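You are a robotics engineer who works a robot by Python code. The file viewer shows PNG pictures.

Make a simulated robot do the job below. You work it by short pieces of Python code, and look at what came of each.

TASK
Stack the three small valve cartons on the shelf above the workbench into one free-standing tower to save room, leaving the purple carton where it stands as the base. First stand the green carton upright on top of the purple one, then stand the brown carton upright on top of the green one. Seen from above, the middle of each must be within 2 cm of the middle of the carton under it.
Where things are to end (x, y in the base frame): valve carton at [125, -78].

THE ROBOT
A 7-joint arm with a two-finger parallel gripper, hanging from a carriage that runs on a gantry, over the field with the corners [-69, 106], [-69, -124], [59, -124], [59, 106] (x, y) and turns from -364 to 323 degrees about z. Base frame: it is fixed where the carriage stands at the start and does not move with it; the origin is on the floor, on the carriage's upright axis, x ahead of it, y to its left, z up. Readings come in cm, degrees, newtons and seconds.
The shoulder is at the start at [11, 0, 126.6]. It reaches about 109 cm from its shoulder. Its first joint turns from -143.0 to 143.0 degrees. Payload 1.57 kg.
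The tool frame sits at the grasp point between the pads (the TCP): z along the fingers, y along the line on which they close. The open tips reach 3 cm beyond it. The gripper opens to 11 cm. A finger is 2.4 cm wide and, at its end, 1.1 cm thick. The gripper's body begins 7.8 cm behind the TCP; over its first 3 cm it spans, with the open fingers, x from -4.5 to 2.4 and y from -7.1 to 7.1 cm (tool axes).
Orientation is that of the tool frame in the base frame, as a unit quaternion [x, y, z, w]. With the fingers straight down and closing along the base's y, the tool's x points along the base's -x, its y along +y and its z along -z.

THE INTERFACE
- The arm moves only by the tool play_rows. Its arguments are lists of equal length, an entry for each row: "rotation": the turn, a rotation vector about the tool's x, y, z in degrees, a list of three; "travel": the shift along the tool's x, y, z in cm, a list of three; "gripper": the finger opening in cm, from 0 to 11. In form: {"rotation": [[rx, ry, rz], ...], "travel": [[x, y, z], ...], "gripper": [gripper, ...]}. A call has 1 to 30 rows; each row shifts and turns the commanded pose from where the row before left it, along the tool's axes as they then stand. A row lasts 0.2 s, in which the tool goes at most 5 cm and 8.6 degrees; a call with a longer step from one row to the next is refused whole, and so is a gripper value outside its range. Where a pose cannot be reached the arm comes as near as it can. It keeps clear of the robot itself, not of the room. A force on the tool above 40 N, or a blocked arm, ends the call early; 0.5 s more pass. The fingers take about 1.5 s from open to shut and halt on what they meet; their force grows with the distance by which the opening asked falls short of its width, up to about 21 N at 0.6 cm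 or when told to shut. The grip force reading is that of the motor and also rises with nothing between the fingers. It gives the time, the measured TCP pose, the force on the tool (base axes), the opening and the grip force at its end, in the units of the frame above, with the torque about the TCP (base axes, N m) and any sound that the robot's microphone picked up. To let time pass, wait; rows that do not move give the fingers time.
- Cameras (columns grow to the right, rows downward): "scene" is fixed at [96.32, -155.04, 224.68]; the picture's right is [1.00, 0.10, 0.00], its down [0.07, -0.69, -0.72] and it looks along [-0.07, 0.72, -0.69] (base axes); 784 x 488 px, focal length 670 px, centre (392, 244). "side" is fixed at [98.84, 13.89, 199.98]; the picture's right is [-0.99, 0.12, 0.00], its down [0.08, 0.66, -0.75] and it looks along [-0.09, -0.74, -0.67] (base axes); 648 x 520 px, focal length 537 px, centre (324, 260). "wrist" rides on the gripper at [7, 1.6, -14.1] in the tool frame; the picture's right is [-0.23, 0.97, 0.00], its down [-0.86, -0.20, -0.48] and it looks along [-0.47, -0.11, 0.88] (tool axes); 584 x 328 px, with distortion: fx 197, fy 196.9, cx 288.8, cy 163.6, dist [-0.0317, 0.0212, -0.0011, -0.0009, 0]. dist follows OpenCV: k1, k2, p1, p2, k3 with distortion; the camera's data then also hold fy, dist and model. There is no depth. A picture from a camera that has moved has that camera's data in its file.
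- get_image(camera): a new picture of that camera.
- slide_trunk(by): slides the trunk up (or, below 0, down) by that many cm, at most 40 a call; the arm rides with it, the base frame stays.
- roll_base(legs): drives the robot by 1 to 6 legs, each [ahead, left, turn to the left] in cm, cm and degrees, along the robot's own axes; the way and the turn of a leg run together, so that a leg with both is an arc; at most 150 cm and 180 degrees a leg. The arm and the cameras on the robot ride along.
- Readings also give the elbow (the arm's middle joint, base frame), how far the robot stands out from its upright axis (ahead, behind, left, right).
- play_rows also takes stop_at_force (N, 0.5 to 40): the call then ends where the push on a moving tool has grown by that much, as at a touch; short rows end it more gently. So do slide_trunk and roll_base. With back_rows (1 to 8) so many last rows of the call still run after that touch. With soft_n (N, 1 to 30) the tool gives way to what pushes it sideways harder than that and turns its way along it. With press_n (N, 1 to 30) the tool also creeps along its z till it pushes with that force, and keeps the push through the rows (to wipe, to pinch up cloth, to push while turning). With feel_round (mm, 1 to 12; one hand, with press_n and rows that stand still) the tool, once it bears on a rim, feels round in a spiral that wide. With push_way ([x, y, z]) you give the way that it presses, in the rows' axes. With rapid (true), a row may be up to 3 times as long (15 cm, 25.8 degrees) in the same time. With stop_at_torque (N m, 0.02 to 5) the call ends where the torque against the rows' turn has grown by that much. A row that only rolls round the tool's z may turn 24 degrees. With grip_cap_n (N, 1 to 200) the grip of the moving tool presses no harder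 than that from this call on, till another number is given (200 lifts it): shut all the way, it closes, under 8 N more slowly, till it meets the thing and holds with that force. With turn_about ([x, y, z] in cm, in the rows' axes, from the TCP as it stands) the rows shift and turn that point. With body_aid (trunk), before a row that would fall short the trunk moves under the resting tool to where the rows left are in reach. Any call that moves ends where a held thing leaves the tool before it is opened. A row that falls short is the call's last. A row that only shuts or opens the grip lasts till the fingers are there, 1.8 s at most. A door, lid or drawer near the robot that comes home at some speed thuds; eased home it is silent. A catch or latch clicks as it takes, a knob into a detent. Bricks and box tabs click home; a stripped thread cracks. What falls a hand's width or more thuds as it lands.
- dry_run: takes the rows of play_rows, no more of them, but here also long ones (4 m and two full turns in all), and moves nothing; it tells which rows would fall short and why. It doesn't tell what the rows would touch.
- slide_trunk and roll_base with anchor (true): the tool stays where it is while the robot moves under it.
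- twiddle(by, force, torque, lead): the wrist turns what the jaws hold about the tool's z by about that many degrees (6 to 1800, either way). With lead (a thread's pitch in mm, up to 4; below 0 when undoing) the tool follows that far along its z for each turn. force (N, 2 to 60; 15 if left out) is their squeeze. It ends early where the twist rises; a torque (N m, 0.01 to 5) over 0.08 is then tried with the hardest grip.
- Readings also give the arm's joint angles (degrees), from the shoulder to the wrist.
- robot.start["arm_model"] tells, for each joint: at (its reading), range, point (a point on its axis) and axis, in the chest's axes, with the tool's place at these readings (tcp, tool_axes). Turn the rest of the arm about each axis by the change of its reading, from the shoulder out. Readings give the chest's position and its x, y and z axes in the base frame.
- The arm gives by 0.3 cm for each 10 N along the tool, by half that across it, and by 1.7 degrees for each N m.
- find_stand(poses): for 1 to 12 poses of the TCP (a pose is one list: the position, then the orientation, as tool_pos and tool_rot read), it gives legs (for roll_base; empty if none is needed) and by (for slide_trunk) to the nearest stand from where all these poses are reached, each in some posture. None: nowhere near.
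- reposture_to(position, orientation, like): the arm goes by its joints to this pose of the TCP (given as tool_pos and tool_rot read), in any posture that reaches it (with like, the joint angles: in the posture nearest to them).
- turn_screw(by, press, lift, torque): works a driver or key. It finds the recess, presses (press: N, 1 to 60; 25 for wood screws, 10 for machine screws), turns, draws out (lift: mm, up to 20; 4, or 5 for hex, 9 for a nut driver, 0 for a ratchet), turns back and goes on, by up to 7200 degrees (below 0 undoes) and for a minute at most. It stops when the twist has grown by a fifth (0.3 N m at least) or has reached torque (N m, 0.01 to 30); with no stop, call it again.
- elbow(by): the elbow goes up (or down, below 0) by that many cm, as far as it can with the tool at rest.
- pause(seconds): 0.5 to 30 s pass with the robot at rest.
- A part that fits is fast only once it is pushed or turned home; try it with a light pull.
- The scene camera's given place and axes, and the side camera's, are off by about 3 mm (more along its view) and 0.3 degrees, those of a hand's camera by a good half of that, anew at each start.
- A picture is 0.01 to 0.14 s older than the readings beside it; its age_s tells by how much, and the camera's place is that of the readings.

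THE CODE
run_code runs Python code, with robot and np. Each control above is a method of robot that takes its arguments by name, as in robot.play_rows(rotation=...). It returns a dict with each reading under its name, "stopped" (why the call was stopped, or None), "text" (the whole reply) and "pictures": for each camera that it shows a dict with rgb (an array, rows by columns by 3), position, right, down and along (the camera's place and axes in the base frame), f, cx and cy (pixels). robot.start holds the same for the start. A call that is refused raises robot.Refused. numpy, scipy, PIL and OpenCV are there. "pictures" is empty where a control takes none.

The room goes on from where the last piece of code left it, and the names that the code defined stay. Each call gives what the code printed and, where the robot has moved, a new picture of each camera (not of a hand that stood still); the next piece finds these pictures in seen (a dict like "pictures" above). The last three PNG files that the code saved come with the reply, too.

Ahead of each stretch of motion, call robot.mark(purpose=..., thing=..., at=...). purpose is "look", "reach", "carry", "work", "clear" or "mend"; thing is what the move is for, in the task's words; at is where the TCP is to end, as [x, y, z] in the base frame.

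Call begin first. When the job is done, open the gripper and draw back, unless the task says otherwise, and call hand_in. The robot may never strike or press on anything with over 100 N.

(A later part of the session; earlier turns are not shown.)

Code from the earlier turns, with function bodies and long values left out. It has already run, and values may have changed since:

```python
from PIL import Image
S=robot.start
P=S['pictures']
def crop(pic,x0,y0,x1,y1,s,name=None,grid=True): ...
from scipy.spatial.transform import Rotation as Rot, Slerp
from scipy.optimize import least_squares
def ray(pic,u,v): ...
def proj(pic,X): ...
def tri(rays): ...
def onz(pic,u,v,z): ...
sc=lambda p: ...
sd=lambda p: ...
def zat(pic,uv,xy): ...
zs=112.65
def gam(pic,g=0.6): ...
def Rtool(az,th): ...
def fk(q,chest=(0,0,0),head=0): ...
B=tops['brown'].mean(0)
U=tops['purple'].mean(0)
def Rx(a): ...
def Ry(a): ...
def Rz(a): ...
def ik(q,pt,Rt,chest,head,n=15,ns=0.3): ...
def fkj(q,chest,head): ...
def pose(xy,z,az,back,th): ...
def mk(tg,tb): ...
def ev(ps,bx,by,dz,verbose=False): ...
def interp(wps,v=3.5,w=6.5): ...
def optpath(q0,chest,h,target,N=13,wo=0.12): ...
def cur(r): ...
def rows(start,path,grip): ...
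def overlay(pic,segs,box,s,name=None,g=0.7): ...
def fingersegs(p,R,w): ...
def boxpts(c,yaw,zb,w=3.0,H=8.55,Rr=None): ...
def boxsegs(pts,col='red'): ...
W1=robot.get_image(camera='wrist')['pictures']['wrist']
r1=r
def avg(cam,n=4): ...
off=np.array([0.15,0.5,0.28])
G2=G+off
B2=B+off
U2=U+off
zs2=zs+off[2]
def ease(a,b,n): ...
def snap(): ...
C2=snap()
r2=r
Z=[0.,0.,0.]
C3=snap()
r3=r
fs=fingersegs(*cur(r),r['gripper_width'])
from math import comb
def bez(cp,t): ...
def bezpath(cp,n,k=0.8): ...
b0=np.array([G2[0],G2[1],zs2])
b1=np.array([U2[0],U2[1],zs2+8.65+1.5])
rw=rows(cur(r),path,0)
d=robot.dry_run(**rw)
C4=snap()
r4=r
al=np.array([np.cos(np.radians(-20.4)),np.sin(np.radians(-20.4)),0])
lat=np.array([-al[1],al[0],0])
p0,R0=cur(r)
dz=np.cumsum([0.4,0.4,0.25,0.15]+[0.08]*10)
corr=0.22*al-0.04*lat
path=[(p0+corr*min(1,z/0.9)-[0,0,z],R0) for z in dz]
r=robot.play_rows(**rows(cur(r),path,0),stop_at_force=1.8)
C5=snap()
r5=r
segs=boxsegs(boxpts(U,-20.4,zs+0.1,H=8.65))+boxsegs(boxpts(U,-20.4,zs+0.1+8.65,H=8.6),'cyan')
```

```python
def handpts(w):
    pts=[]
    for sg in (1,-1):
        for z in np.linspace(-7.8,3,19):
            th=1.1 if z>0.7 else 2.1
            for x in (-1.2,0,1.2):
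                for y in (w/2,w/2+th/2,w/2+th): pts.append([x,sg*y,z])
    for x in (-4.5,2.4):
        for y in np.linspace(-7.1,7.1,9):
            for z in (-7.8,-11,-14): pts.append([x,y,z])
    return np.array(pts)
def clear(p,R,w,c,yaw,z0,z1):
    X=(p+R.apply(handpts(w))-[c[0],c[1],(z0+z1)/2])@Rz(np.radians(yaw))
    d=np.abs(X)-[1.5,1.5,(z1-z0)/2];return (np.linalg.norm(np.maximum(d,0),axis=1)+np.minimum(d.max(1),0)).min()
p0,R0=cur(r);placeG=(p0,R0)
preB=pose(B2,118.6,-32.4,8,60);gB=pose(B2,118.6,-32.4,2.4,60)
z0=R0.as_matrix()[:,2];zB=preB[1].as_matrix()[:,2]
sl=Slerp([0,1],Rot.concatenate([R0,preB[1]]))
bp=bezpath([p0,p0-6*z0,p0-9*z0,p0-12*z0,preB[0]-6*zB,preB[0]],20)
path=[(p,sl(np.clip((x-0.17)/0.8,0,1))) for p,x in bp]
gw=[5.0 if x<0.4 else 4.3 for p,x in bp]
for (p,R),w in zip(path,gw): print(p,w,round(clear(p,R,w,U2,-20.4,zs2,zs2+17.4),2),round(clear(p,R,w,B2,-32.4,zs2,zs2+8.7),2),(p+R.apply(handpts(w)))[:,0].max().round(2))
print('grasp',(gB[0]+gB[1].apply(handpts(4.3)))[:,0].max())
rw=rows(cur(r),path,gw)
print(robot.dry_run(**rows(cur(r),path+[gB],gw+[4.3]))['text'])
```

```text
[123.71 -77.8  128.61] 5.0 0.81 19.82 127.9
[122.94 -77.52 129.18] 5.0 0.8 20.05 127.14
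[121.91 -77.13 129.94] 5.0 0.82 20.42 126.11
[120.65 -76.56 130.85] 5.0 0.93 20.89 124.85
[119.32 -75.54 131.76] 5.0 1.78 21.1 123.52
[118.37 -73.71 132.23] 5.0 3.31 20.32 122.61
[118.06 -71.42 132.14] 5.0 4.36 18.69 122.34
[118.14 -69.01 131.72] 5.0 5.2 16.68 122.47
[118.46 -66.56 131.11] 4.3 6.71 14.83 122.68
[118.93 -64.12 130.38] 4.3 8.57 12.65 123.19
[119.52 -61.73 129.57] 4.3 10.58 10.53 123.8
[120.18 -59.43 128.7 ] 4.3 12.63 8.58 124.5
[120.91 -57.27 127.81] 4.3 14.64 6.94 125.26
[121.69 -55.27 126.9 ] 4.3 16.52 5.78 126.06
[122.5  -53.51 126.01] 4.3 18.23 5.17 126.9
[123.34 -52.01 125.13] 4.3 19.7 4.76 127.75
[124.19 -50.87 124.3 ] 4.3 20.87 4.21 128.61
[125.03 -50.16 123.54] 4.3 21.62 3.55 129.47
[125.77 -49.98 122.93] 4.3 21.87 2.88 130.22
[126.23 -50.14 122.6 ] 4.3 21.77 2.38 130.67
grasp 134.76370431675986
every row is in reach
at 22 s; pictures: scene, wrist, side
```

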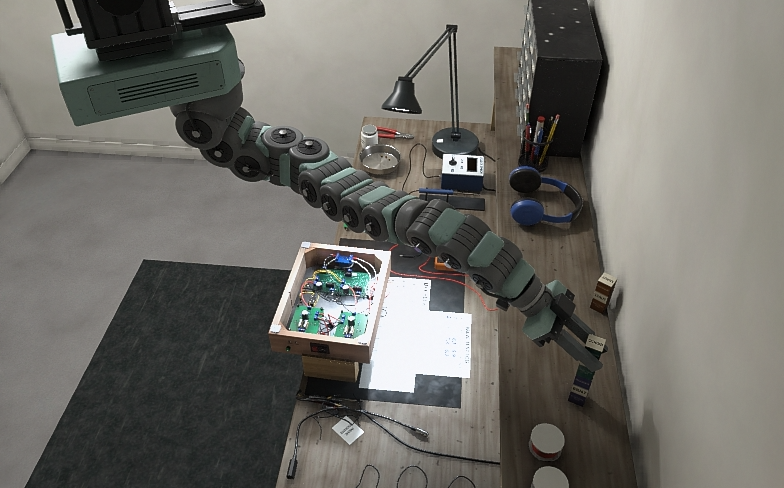

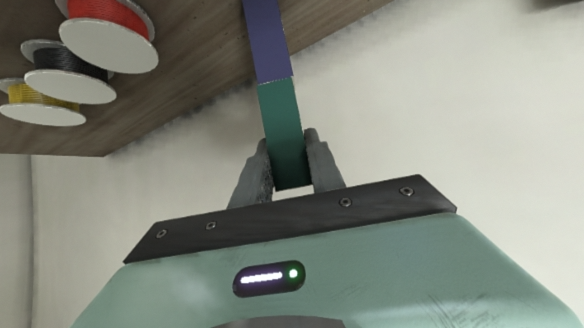

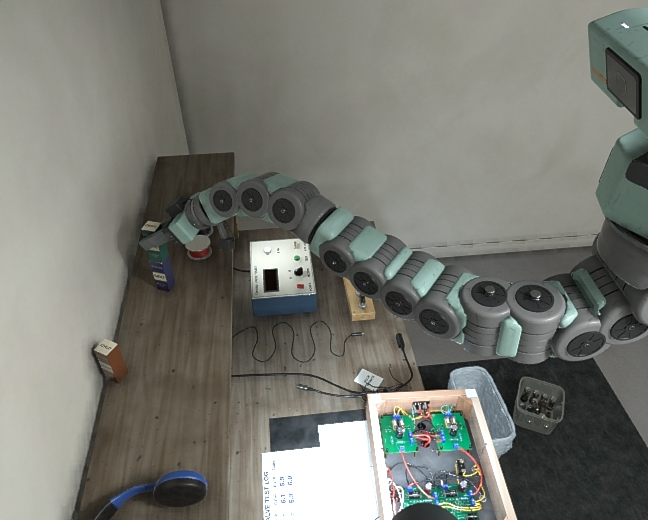

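```python
back=(p0-6.3*z0,R0)
robot.mark(purpose="clear",thing="green carton",at=[float(v) for v in back[0]])
r=robot.play_rows(rotation=[Z],travel=[Z],gripper=[5.2]);print(r['gripper_width'],r['tool_pos'],r['stopped'])
assert r['gripper_width']>5.0
r=robot.play_rows(**rows((p0,R0),ease((p0,R0),back,5),5.2));print(r['tool_pos'],r['stopped'])
assert not r['stopped']
p1,R1=cur(r)
sl=Slerp([0,1],Rot.concatenate([R1,preB[1]]))
bp=bezpath([p1,p1+7*lat-2.5*al,preB[0]-5*zB,preB[0]],15)
path=[(p,sl(np.clip(x/0.97,0,1))) for p,x in bp]
cl=min(clear(p,R,5.2,U2,-20.4,zs2,zs2+17.4) for p,R in path);print(cl)
assert cl>1.2
robot.mark(purpose="reach",thing="brown carton",at=[float(v) for v in gB[0]])
r=robot.play_rows(**rows(cur(r),path,4.3));print(r['text'],preB[0],preB[1].as_quat().round(3).tolist())
C6=snap();r6=r
fs=fingersegs(*cur(r),4.3);fs0=fingersegs(cur(r)[0]-off,cur(r)[1],4.3)
overlay(C6['scene'],fs0+boxsegs(boxpts(B,-32.4,zs)),(545,235,630,320),12,'a.png');overlay(C6['side'],fs0+boxsegs(boxpts(B,-32.4,zs)),(85,320,170,400),12,'b.png');overlay(C6['wrist'],fs+boxsegs(boxpts(B2,-32.4,zs2)),(225,70,365,200),8,'c.png',g=1)
```

```text
5.24 [124.17, -77.95, 128.28] None
[119.3, -76.12, 131.77] None
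1.8268946480737225
t: 28.2
tool_pos: [126.2, -50.3, 122.79]
tool_rot: [0.239, 0.832, -0.14, 0.48]
force: [-0.3, 1.0, 0.6]
wrist_torque: [-0.02, 0.0, -0.02]
gripper_width: 4.45
gripper_force: 0.1
joint angles: [-2.5, 19.3, 24.5, 13.6, -4.8, -22.5, 32.3]
elbow: [85.53, -36.91, 128.35]
joints allow a turn about the tool's z of: [140.0, -200.0]
trunk travel left (down, up): [-56.8, 2.7]
robot x, y, heading: [36.21, -43.53, 29.9]
stands out: [78.9, 14.0, 10.0, 55.3]
chest position: [36.15, -43.31, 146.9]
chest axes: [[0.8662, 0.4996, 0.0001], [-0.4996, 0.8662, 0.0], [0.0, 0.0, 1.0]] [126.23 -50.14 122.6 ] [0.242, 0.832, -0.139, 0.48]
at 28 s; pictures: scene, wrist, side, a.png, b.png, c.png
```

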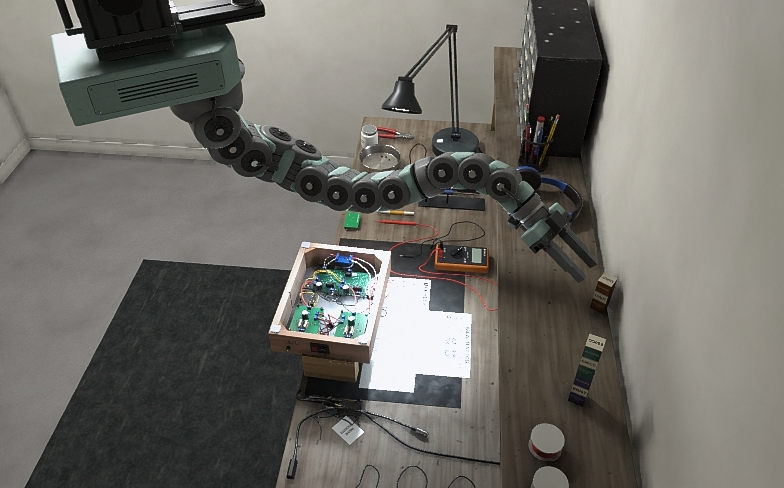

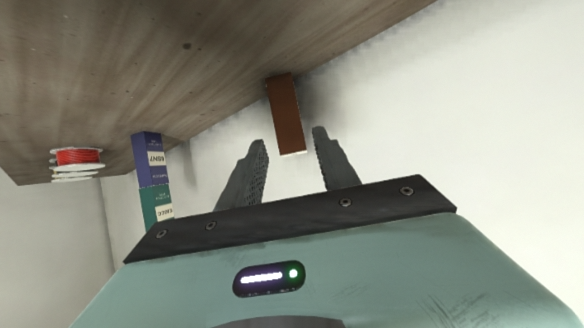

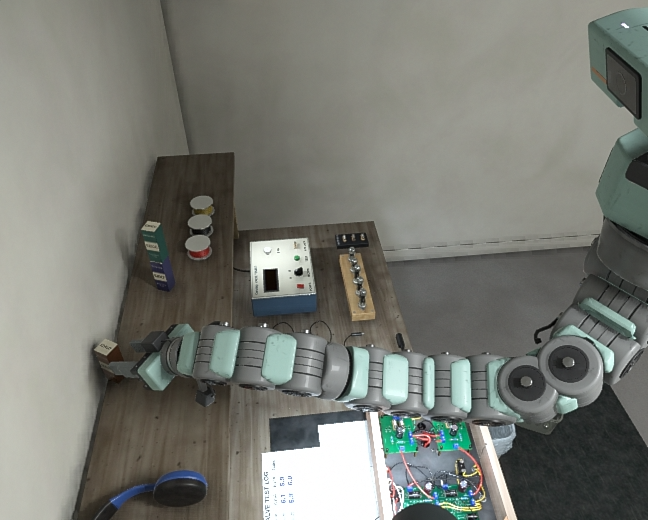

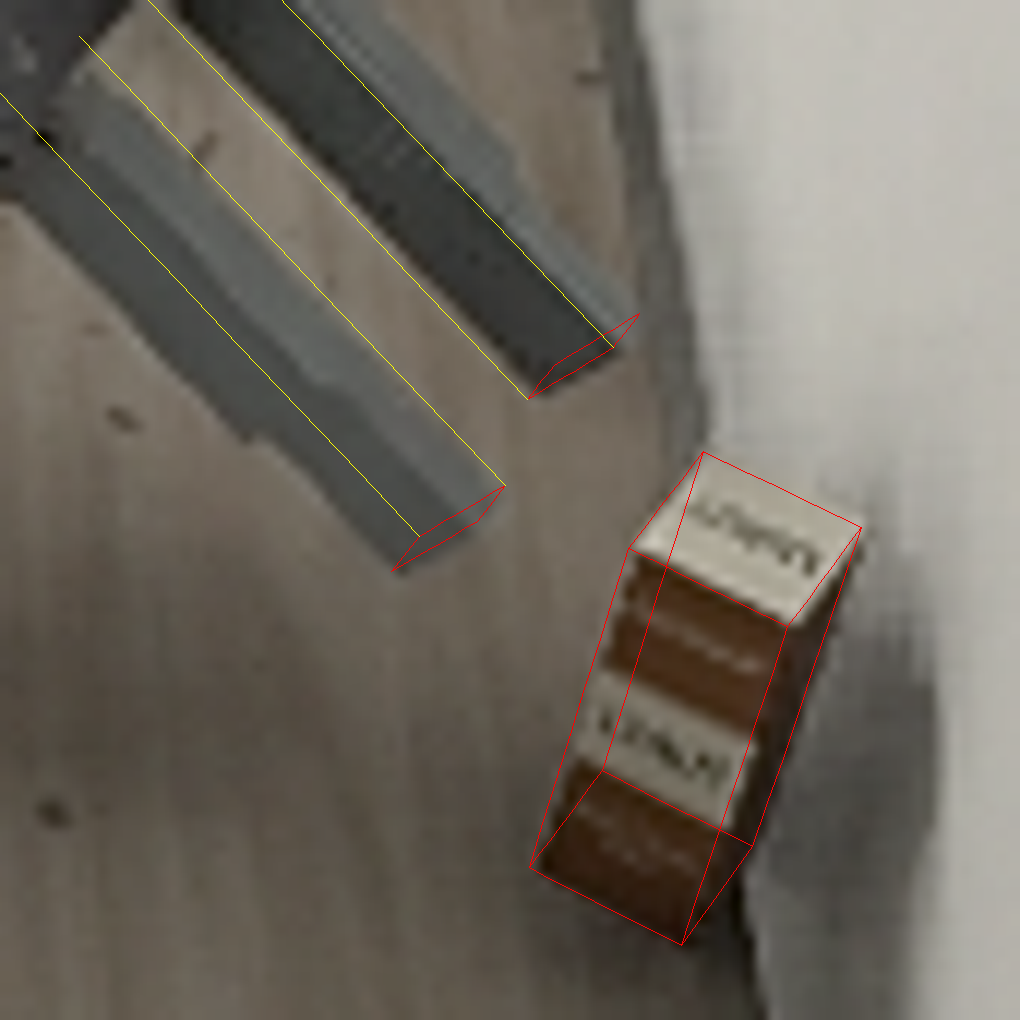

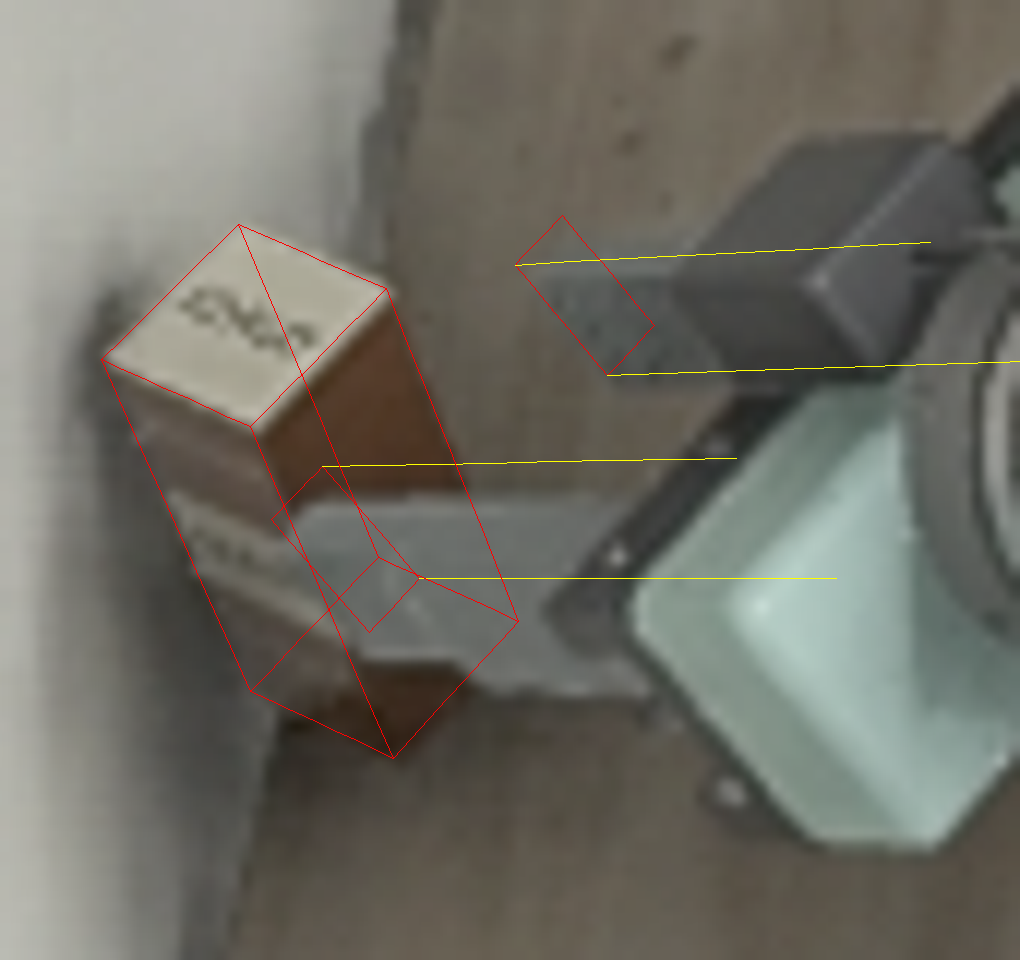

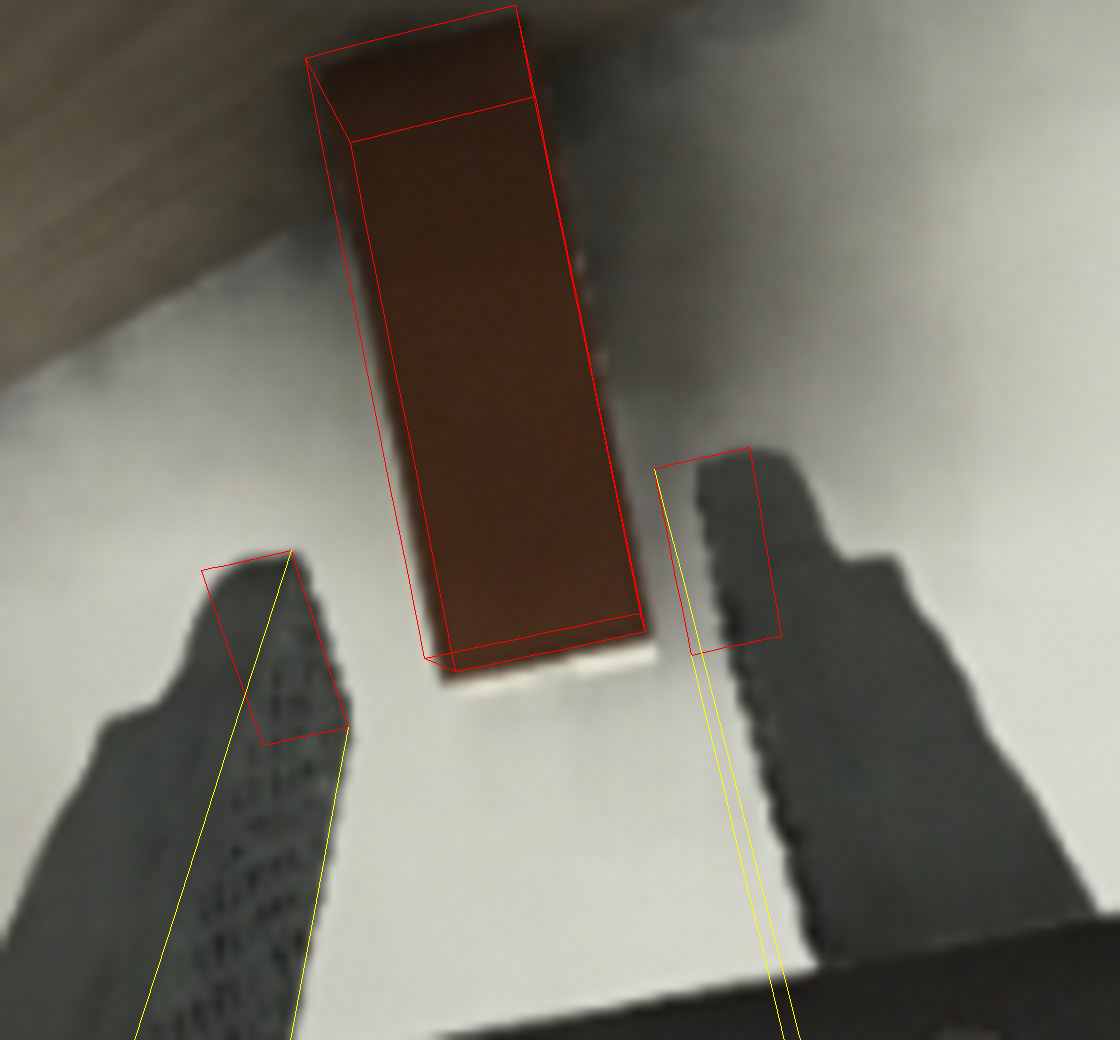

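```python
def camtool(pic,r):
    p,R=cur(r);d=dict(pic)
    d['position']=R.inv().apply(pic['position']-p)
    for k in('right','down','along'):d[k]=R.inv().apply(pic[k])
    return d
L=[(P['wrist'],S),(W1,r1),(C2['wrist'],r2),(C3['wrist'],r3),(C4['wrist'],r4),(C5['wrist'],r5),(C6['wrist'],r6)]
cts=[camtool(*x) for x in L]
for c in cts:print(c['position'],c['right'].round(3).tolist(),c['along'].round(3).tolist())
CT=dict(cts[0])
for k in('position','right','down','along'):CT[k]=np.mean([c[k] for c in cts],0)
def fitface(uv,th,w=3.0,H=8.7):
    # near face corners: bottom-left(-y), bottom-right(+y), top-right, top-left ; level frame at TCP (along,lat,up)
    R=Rtool(0,th)
    def f(x):
        X=np.array([[x[0]-w/2,x[1]+sy*w/2,x[2]+z] for sy,z in((-1,0),(1,0),(1,H),(-1,H))])
        return (proj(CT,R.inv().apply(X))-uv).ravel()
    s=least_squares(f,[2,0,-7]);return s.x,s.fun
print('held green',fitface(np.array([[311,455],[518,402],[641,1041],[424,1089]])/6+[205,10],55))
print('pre green',fitface(np.array([[368,148],[565,97],[678,677],[467,719]])/8+[225,60],55))
print('brown',fitface(np.array([[318,70],[527,17],[655,637],[442,686]])/8+[225,70],60))
def lev(r,c,az):
    return Rz(np.radians(-az))@(np.array([c[0],c[1],zs2])-cur(r)[0])
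print(lev(r3,G2,2.7),lev(r1,G2,2.7),lev(r6,B2,-32.4))
for rr in (r1,r3,r5,r6):
    M=cur(rr)[1].as_matrix();print(np.degrees([np.arctan2(-M[0,1],M[1,1]),np.arccos(-M[2,2]),np.arcsin(M[2,1])]))
overlay(C6['wrist'],[],(225,60,365,190),8,'c.png',g=0.5)
```

```text
[  6.95   1.62 -14.16] [-0.226, 0.974, -0.001] [-0.466, -0.108, 0.878]
[  6.93   1.67 -14.26] [-0.227, 0.974, -0.001] [-0.466, -0.107, 0.878]
[  6.72   1.73 -14.21] [-0.228, 0.974, -0.001] [-0.465, -0.108, 0.879]
[  6.76   1.77 -14.19] [-0.228, 0.974, 0.001] [-0.467, -0.11, 0.878]
[  6.95   1.79 -14.25] [-0.229, 0.973, 0.001] [-0.467, -0.11, 0.877]
[  7.03   1.82 -14.28] [-0.23, 0.973, -0.001] [-0.467, -0.109, 0.877]
[  7.24   1.83 -14.2 ] [-0.229, 0.973, -0.003] [-0.469, -0.107, 0.877]
held green (array([ 0.88,  0.14, -6.22]), array([-0.83,  0.44,  0.11,  0.3 ,  1.48, -0.04, -0.84, -0.65]))
pre green (array([  7.41,   0.63, -10.5 ]), array([-0.7 ,  0.13, -0.45,  0.17,  0.56, -0.34,  0.54,  0.06]))
brown (array([ 6.92,  0.17, -9.4 ]), array([-0.11,  0.11,  0.11, -0.  ,  0.22,  0.15, -0.23, -0.26]))
[ 0.92  0.26 -6.51] [  7.36   0.38 -10.8 ] [ 6.87  0.15 -9.86]
[ 2.51 54.92 -0.4 ]
[ 3.03 55.09  0.36]
[-20.14  55.22   0.53]
[-32.17  60.02  -0.2 ]
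at 28 s; pictures: c.png
```

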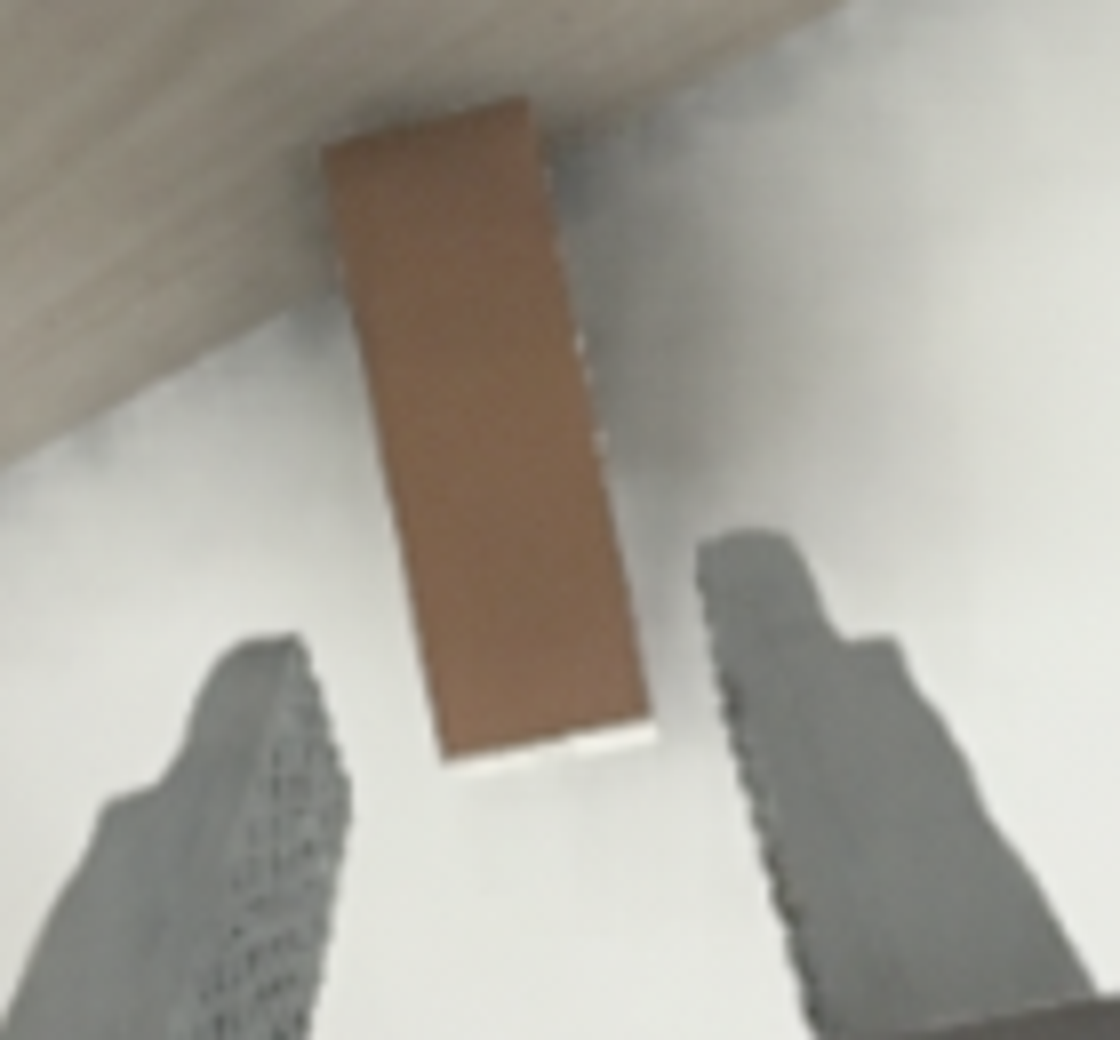

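```python
st=[0.5]*10+[0.3,0.17]
r=robot.play_rows(rotation=[Z]*len(st),travel=[[0,0,s] for s in st],gripper=[4.3]*len(st),stop_at_force=2.5);print(r['text'])
C7=snap();r7=r
overlay(C7['scene'],[],(555,240,640,325),12,'a.png');overlay(C7['side'],[],(75,320,160,400),12,'b.png');overlay(C7['wrist'],[],(215,50,375,200),7,'c.png',g=0.6)
```

```text
t: 31.0
tool_pos: [130.07, -52.69, 119.71]
tool_rot: [0.239, 0.832, -0.14, 0.481]
force: [-0.2, 0.0, -0.8]
wrist_torque: [-0.02, -0.01, -0.02]
gripper_width: 4.45
gripper_force: 0.1
joint angles: [-0.1, 24.0, 21.5, 6.2, -15.5, -15.6, 31.7]
elbow: [88.92, -35.99, 130.99]
joints allow a turn about the tool's z of: [140.0, -200.0]
trunk travel left (down, up): [-56.8, 2.7]
robot x, y, heading: [36.21, -43.53, 29.9]
stands out: [81.0, 14.0, 10.0, 59.5]
chest position: [36.15, -43.31, 146.9]
chest axes: [[0.8662, 0.4996, 0.0001], [-0.4996, 0.8662, 0.0], [-0.0001, 0.0, 1.0]]
at 31 s; pictures: scene, wrist, side, a.png, b.png, c.png
```

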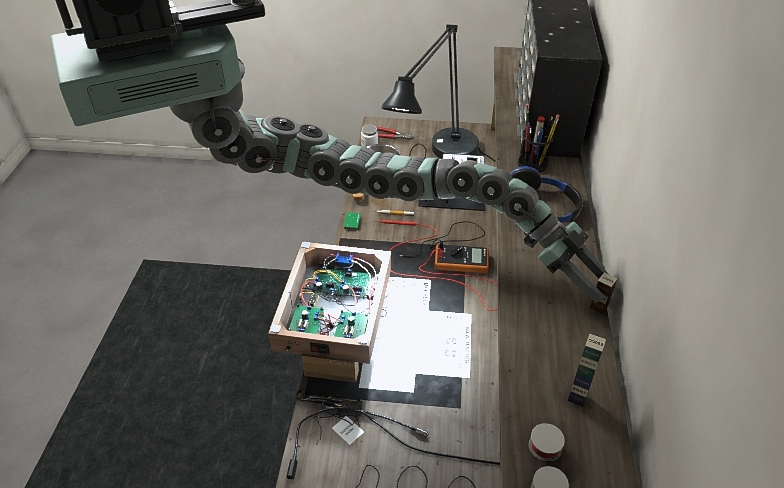

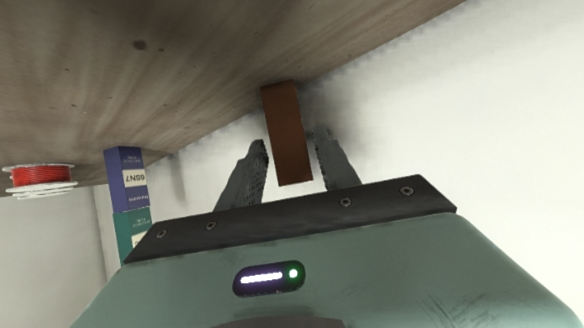

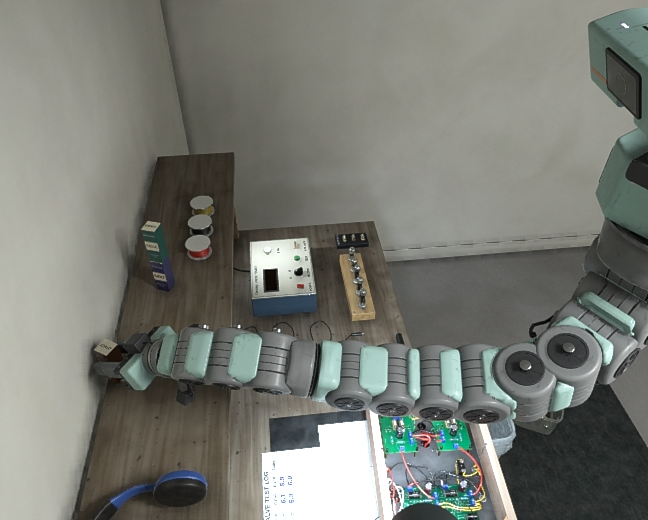

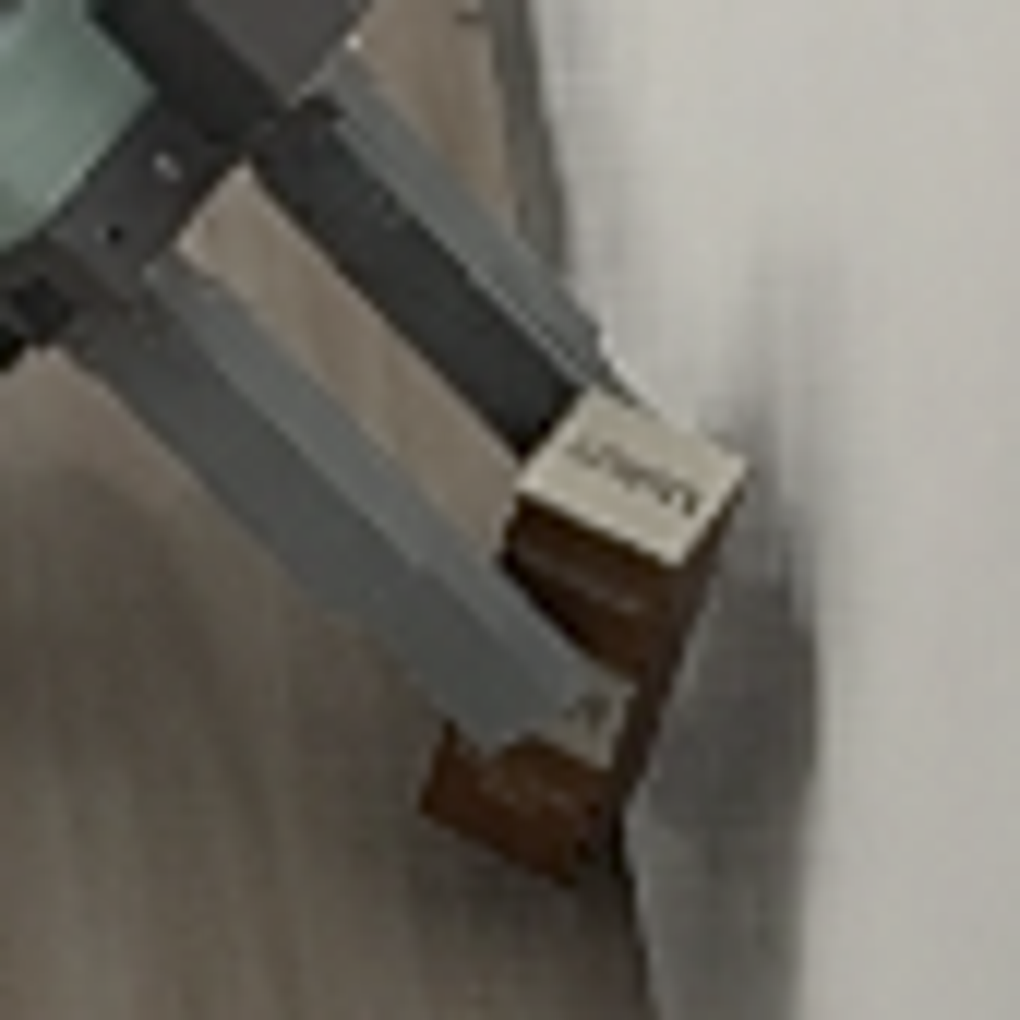

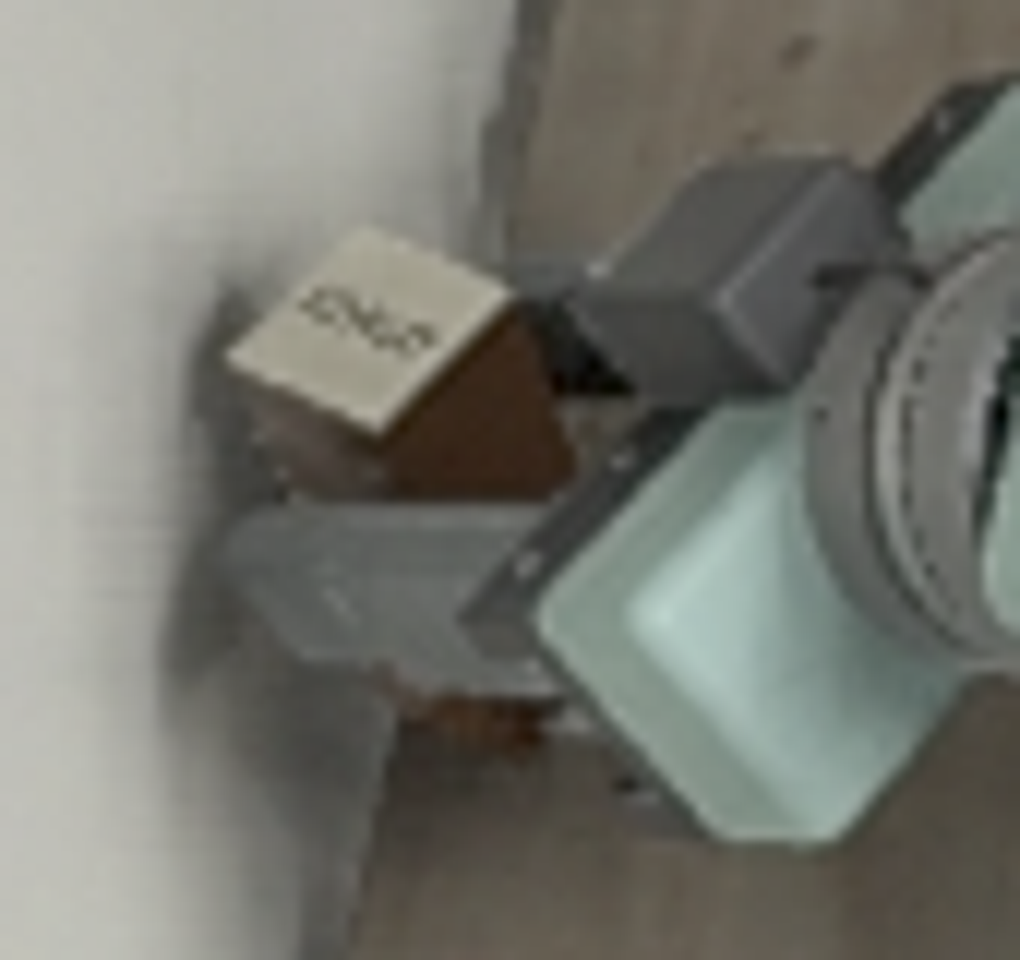

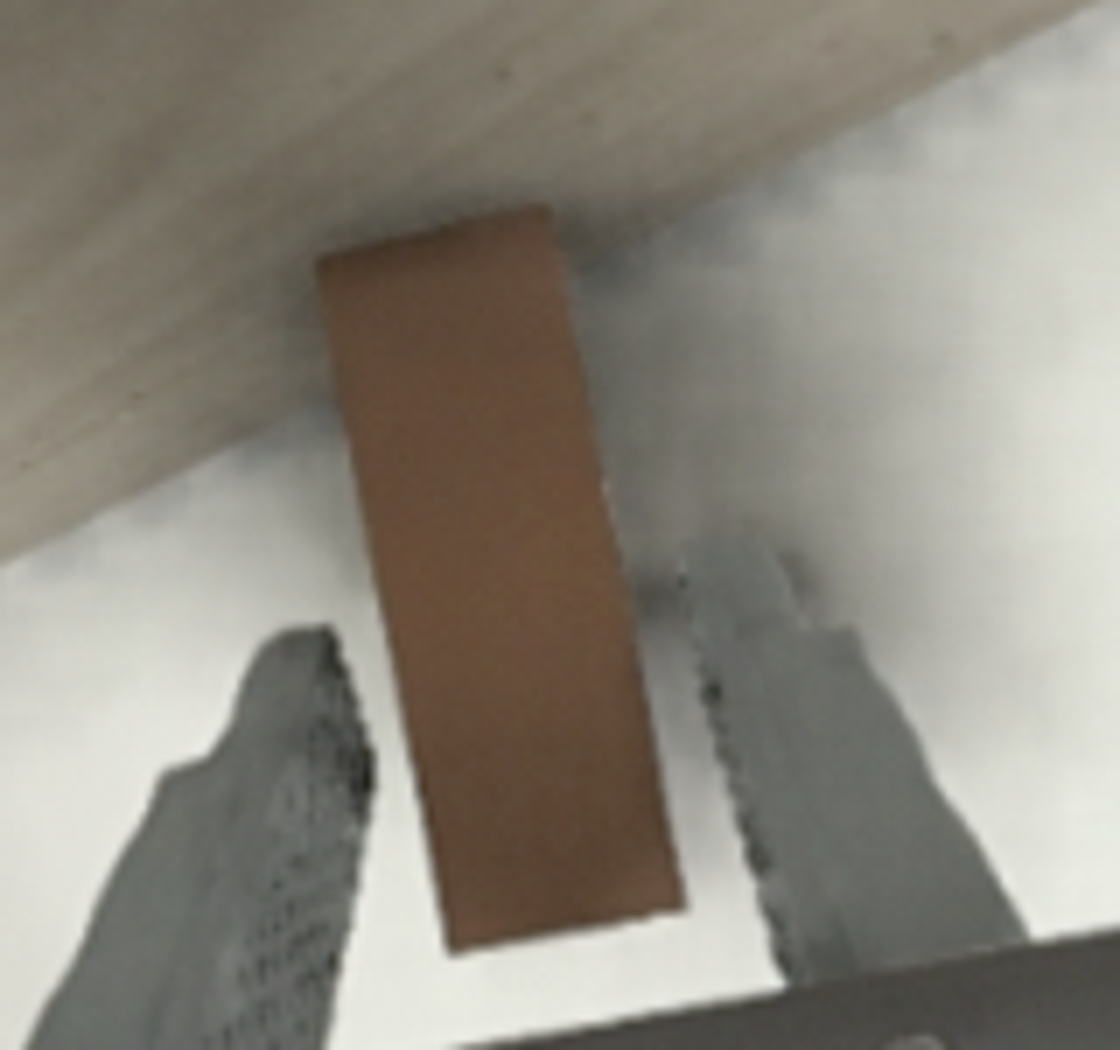

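```python
print(fitface(np.array([[316,260],[549,203],[688,908],[449,955]])/7+[215,50],60),lev(r7,B2,-32.4))
r=robot.play_rows(rotation=[Z],travel=[Z],gripper=[0],grip_cap_n=8);print(r['text'])
C8=snap();r8=r
overlay(C8['scene'],[],(555,240,640,325),12,'a.png');overlay(C8['wrist'],[],(215,50,375,200),7,'c.png',g=0.6)
segs=boxsegs(boxpts(U,-20.4,zs+0.1,H=8.65))+boxsegs(boxpts(U,-20.4,zs+0.1+8.65,H=8.7),'cyan')
a=overlay(C8['scene'],segs,(560,325,615,415),11);b=overlay(C8['side'],segs,(130,210,185,300),11)
im=Image.new('RGB',(a.width*2,a.height));im.paste(a,(0,0));im.paste(b,(a.width,0));im.save('b.png')
```

```text
(array([ 2.25,  0.25, -6.46]), array([-0.65,  0.38, -0.17,  0.02,  0.77, -0.23,  0.03, -0.16])) [ 2.32  0.09 -6.78]
t: 32.4
tool_pos: [130.02, -52.75, 119.76]
tool_rot: [0.239, 0.831, -0.14, 0.482]
force: [-0.4, -0.1, 0.9]
mean force: [-0.06, -0.18, 0.15]
wrist_torque: [-0.03, -0.01, 0.01]
gripper_width: 2.93
gripper_force: 6.7
joint angles: [-0.1, 24.0, 21.5, 6.3, -15.4, -15.6, 31.7]
elbow: [88.92, -35.99, 130.99]
joints allow a turn about the tool's z of: [140.0, -200.0]
trunk travel left (down, up): [-56.8, 2.7]
robot x, y, heading: [36.21, -43.53, 29.9]
stands out: [80.3, 14.0, 10.0, 59.1]
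chest position: [36.15, -43.31, 146.9]
chest axes: [[0.8663, 0.4996, 0.0], [-0.4996, 0.8663, -0.0001], [-0.0001, 0.0, 1.0]]
at 32 s; pictures: scene, wrist, side, a.png, c.png, b.png
```

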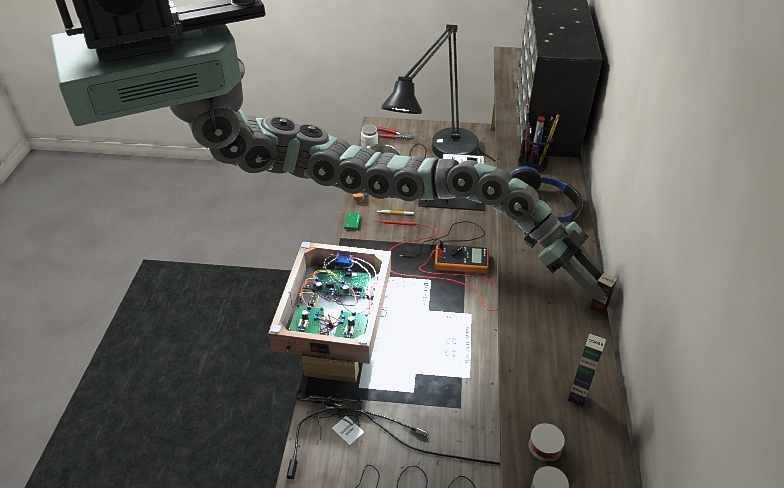

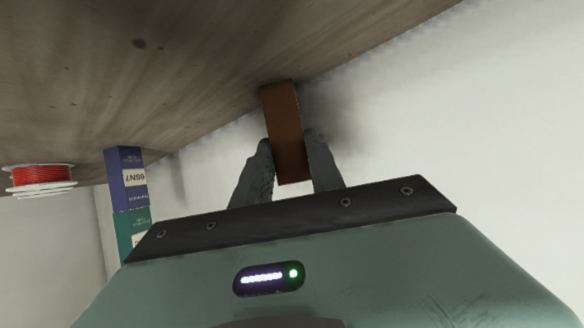

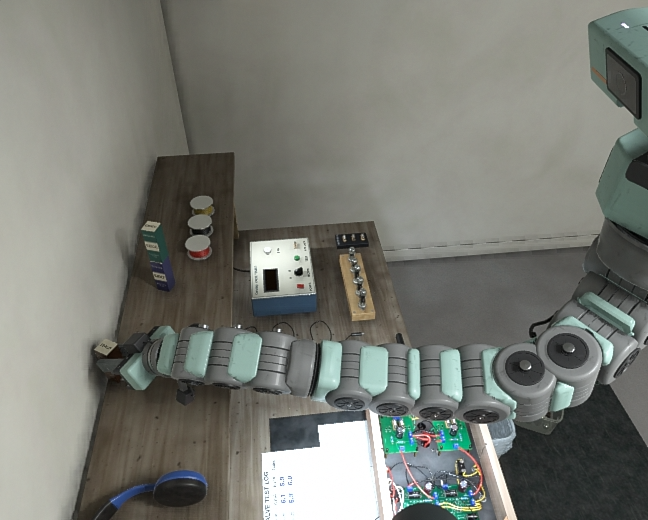

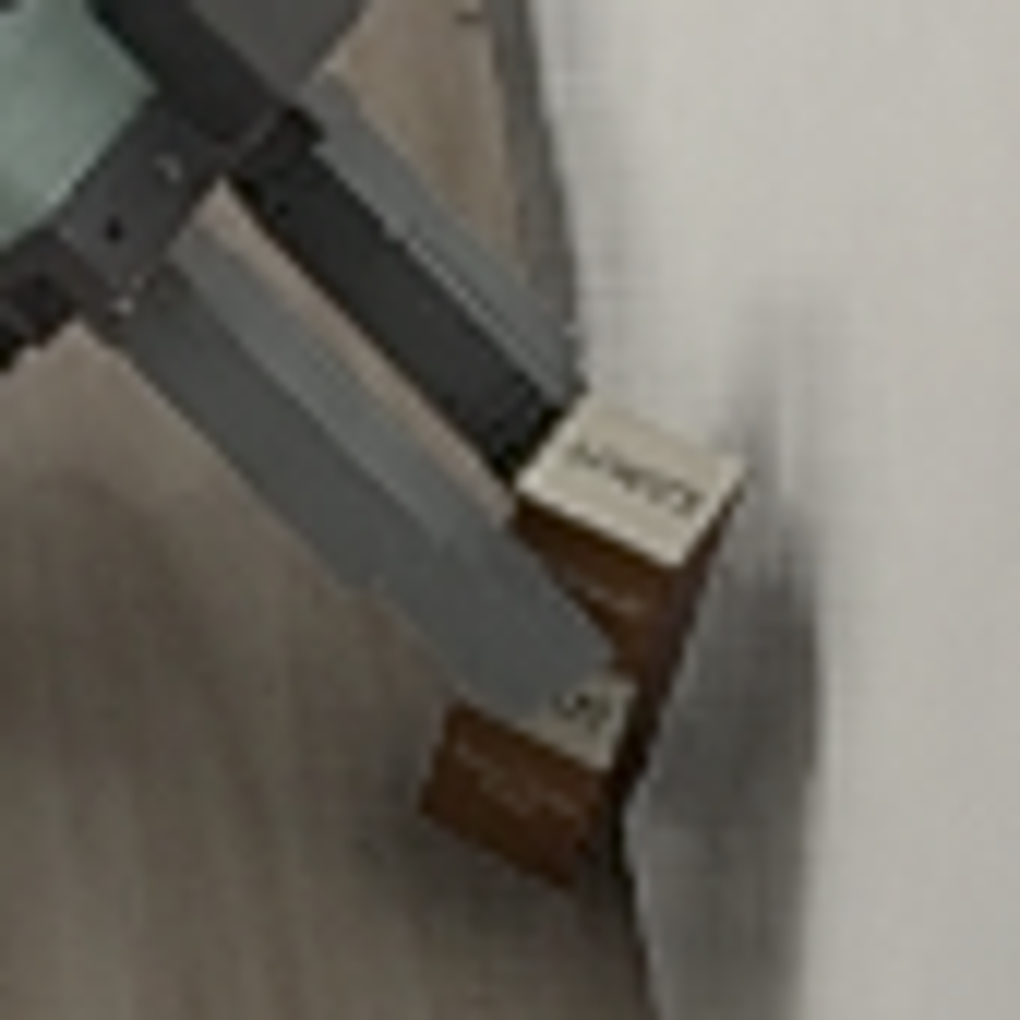

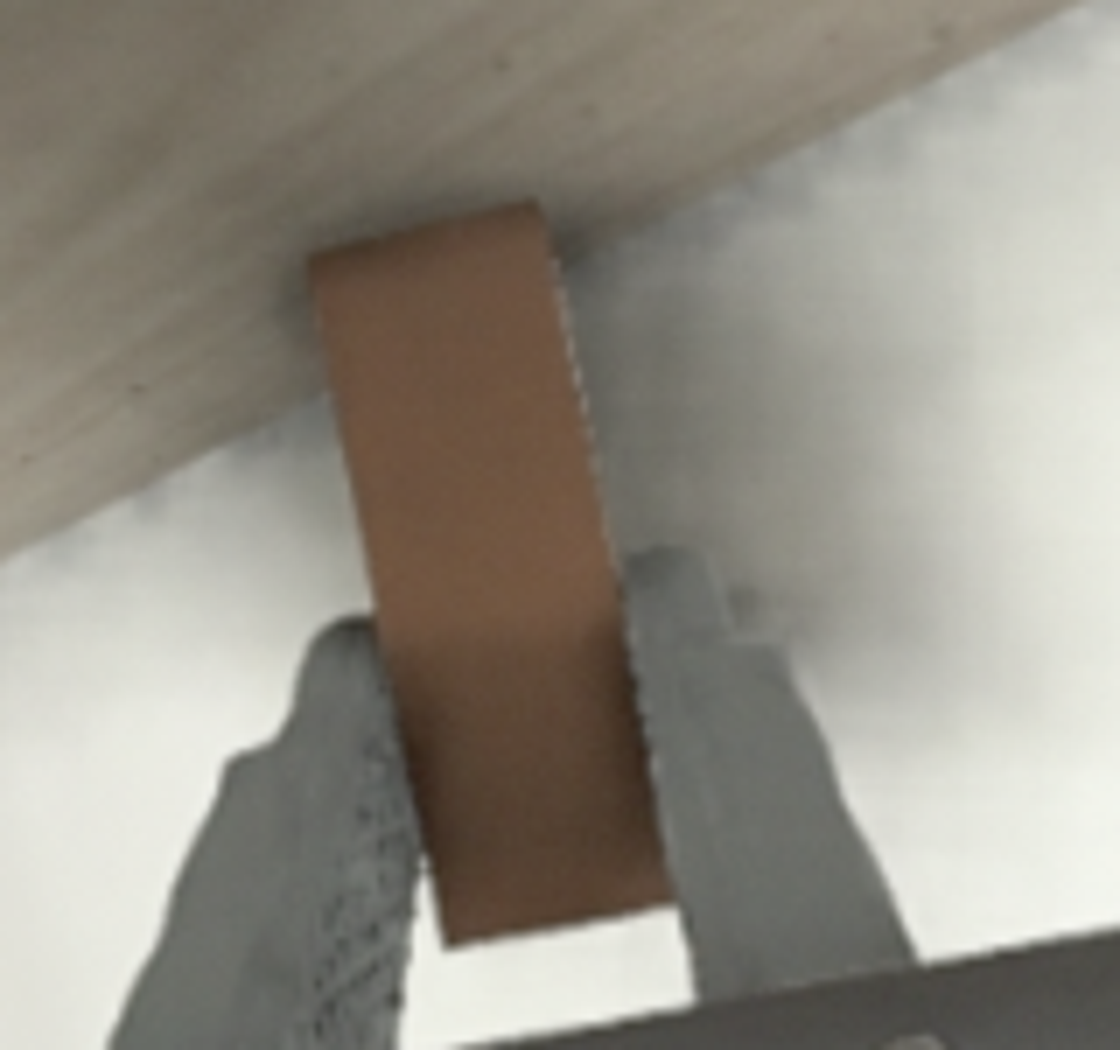

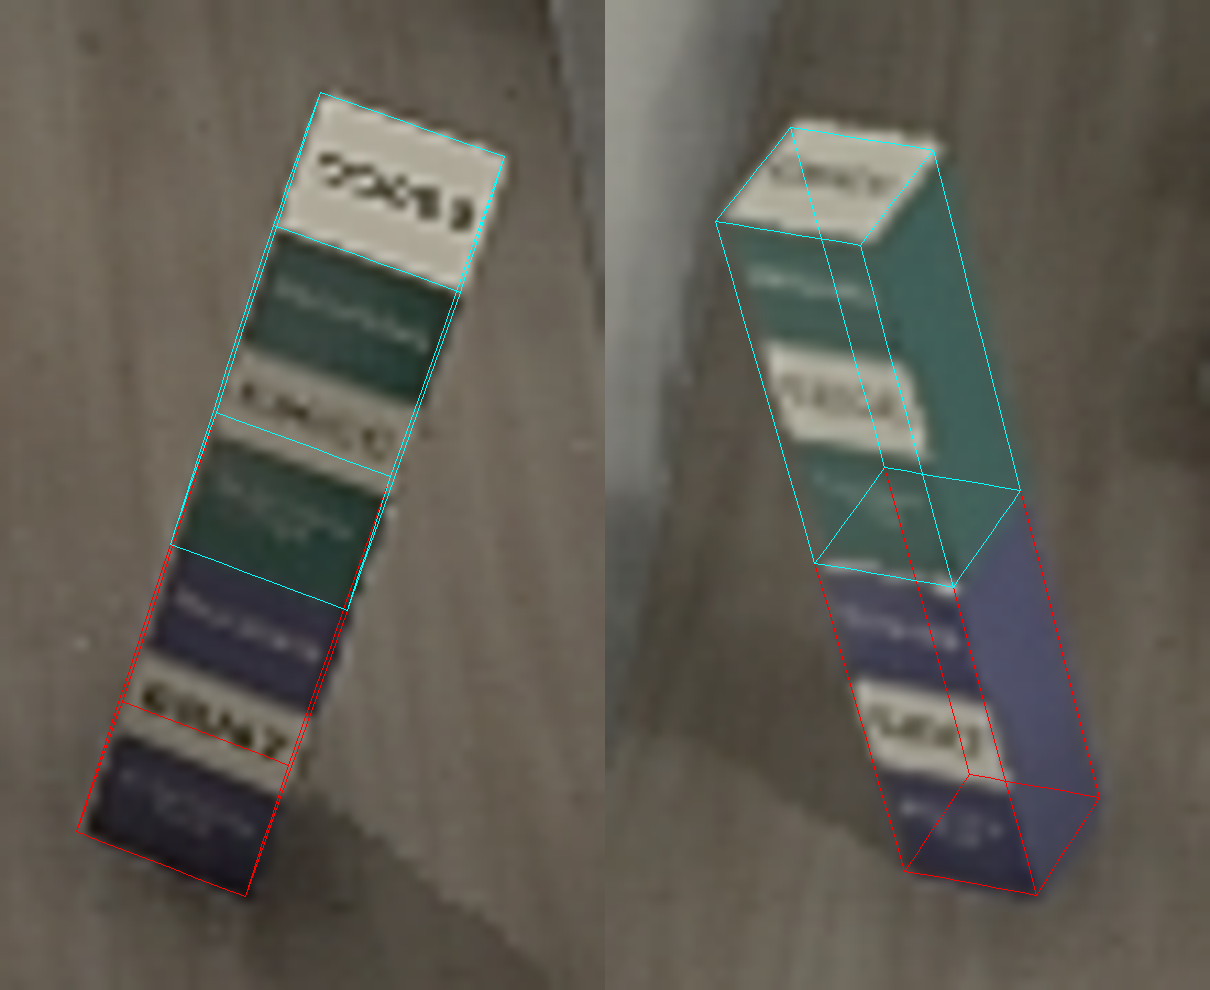

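```python
p0,R0=cur(r);gripB=(p0,R0)
p1=placeG[0]+(0.88-2.25)*al+0.04*lat;p1[2]=p0[2]+19.1
path=[]
for p,x in bezpath([p0,p0+[-3.5,1,18],p1+[0.5,10,5],p1],22):
    R=Rot.from_euler('z',11.9*np.clip((x-0.05)/0.95,0,1),degrees=True)*R0
    path.append((p,R));print(p,(p-p1).round(1))
rw=rows(cur(r),path,0)
robot.mark(purpose="carry",thing="brown carton",at=[float(v) for v in p1-[0,0,1.5]])
d=robot.dry_run(**rw);print(d['text'])
if 'every row' in d['text']:
    r=robot.play_rows(**rw);print(r['text'],path[-1][0],path[-1][1].as_quat().round(3).tolist())
C9=snap();r9=r
def tw(gap): return boxsegs(boxpts(U,-20.4,zs+0.1,H=8.65))+boxsegs(boxpts(U,-20.4,zs+8.75,H=8.75))+boxsegs(boxpts(U,-20.4,zs+17.5+gap,H=8.75),'cyan')
overlay(C9['scene'],tw(1.5),(560,290,635,385),12,'a.png');overlay(C9['side'],tw(1.5),(110,175,185,270),12,'b.png');overlay(C9['wrist'],[],(205,10,375,215),6,'c.png',g=0.8)
```

```text
[129.92 -52.73 120.29] [  7.   24.7 -18.6]
[129.74 -52.71 121.16] [  6.9  24.7 -17.7]
[129.5  -52.72 122.35] [  6.6  24.7 -16.5]
[129.2  -52.81 123.8 ] [  6.3  24.6 -15.1]
[128.83 -53.03 125.48] [  5.9  24.4 -13.4]
[128.41 -53.42 127.34] [  5.5  24.  -11.5]
[127.94 -54.04 129.31] [ 5.1 23.4 -9.6]
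[127.43 -54.92 131.32] [ 4.5 22.5 -7.5]
[126.88 -56.1  133.29] [ 4.  21.3 -5.6]
[126.32 -57.59 135.14] [ 3.4 19.9 -3.7]
[125.77 -59.35 136.78] [ 2.9 18.1 -2.1]
[125.24 -61.33 138.15] [ 2.4 16.1 -0.7]
[124.75 -63.46 139.21] [ 1.9 14.   0.4]
[124.31 -65.66 139.96] [ 1.4 11.8  1.1]
[123.93 -67.85 140.39] [1.  9.6 1.5]
[123.62 -69.94 140.54] [0.7 7.5 1.7]
[123.37 -71.86 140.45] [0.5 5.6 1.6]
[123.19 -73.56 140.19] [0.3 3.9 1.3]
[123.05 -75.   139.83] [0.2 2.4 1. ]
[122.97 -76.14 139.44] [0.1 1.3 0.6]
[122.92 -76.96 139.09] [0.  0.5 0.2]
[122.89 -77.44 138.86] [0. 0. 0.]
every row is in reach
t: 37.3
tool_pos: [122.77, -77.32, 138.89]
tool_rot: [0.155, 0.852, -0.092, 0.492]
force: [-0.9, -0.3, -1.0]
wrist_torque: [-0.02, -0.01, 0.0]
gripper_width: 2.92
gripper_force: 6.8
joint angles: [24.3, 30.8, 24.6, 7.2, 20.8, -21.5, -22.9]
elbow: [85.5, -55.97, 144.22]
joints allow a turn about the tool's z of: [200.0, -160.0]
trunk travel left (down, up): [-56.8, 2.7]
robot x, y, heading: [36.21, -43.53, 29.9]
stands out: [62.0, 14.0, 10.0, 76.9]
chest position: [36.14, -43.31, 146.86]
chest axes: [[0.8662, 0.4996, 0.0], [-0.4996, 0.8662, 0.0], [0.0, 0.0, 1.0]] [122.89 -77.44 138.86] [0.152, 0.851, -0.089, 0.494]
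at 37 s; pictures: scene, wrist, side, a.png, b.png, c.png
```

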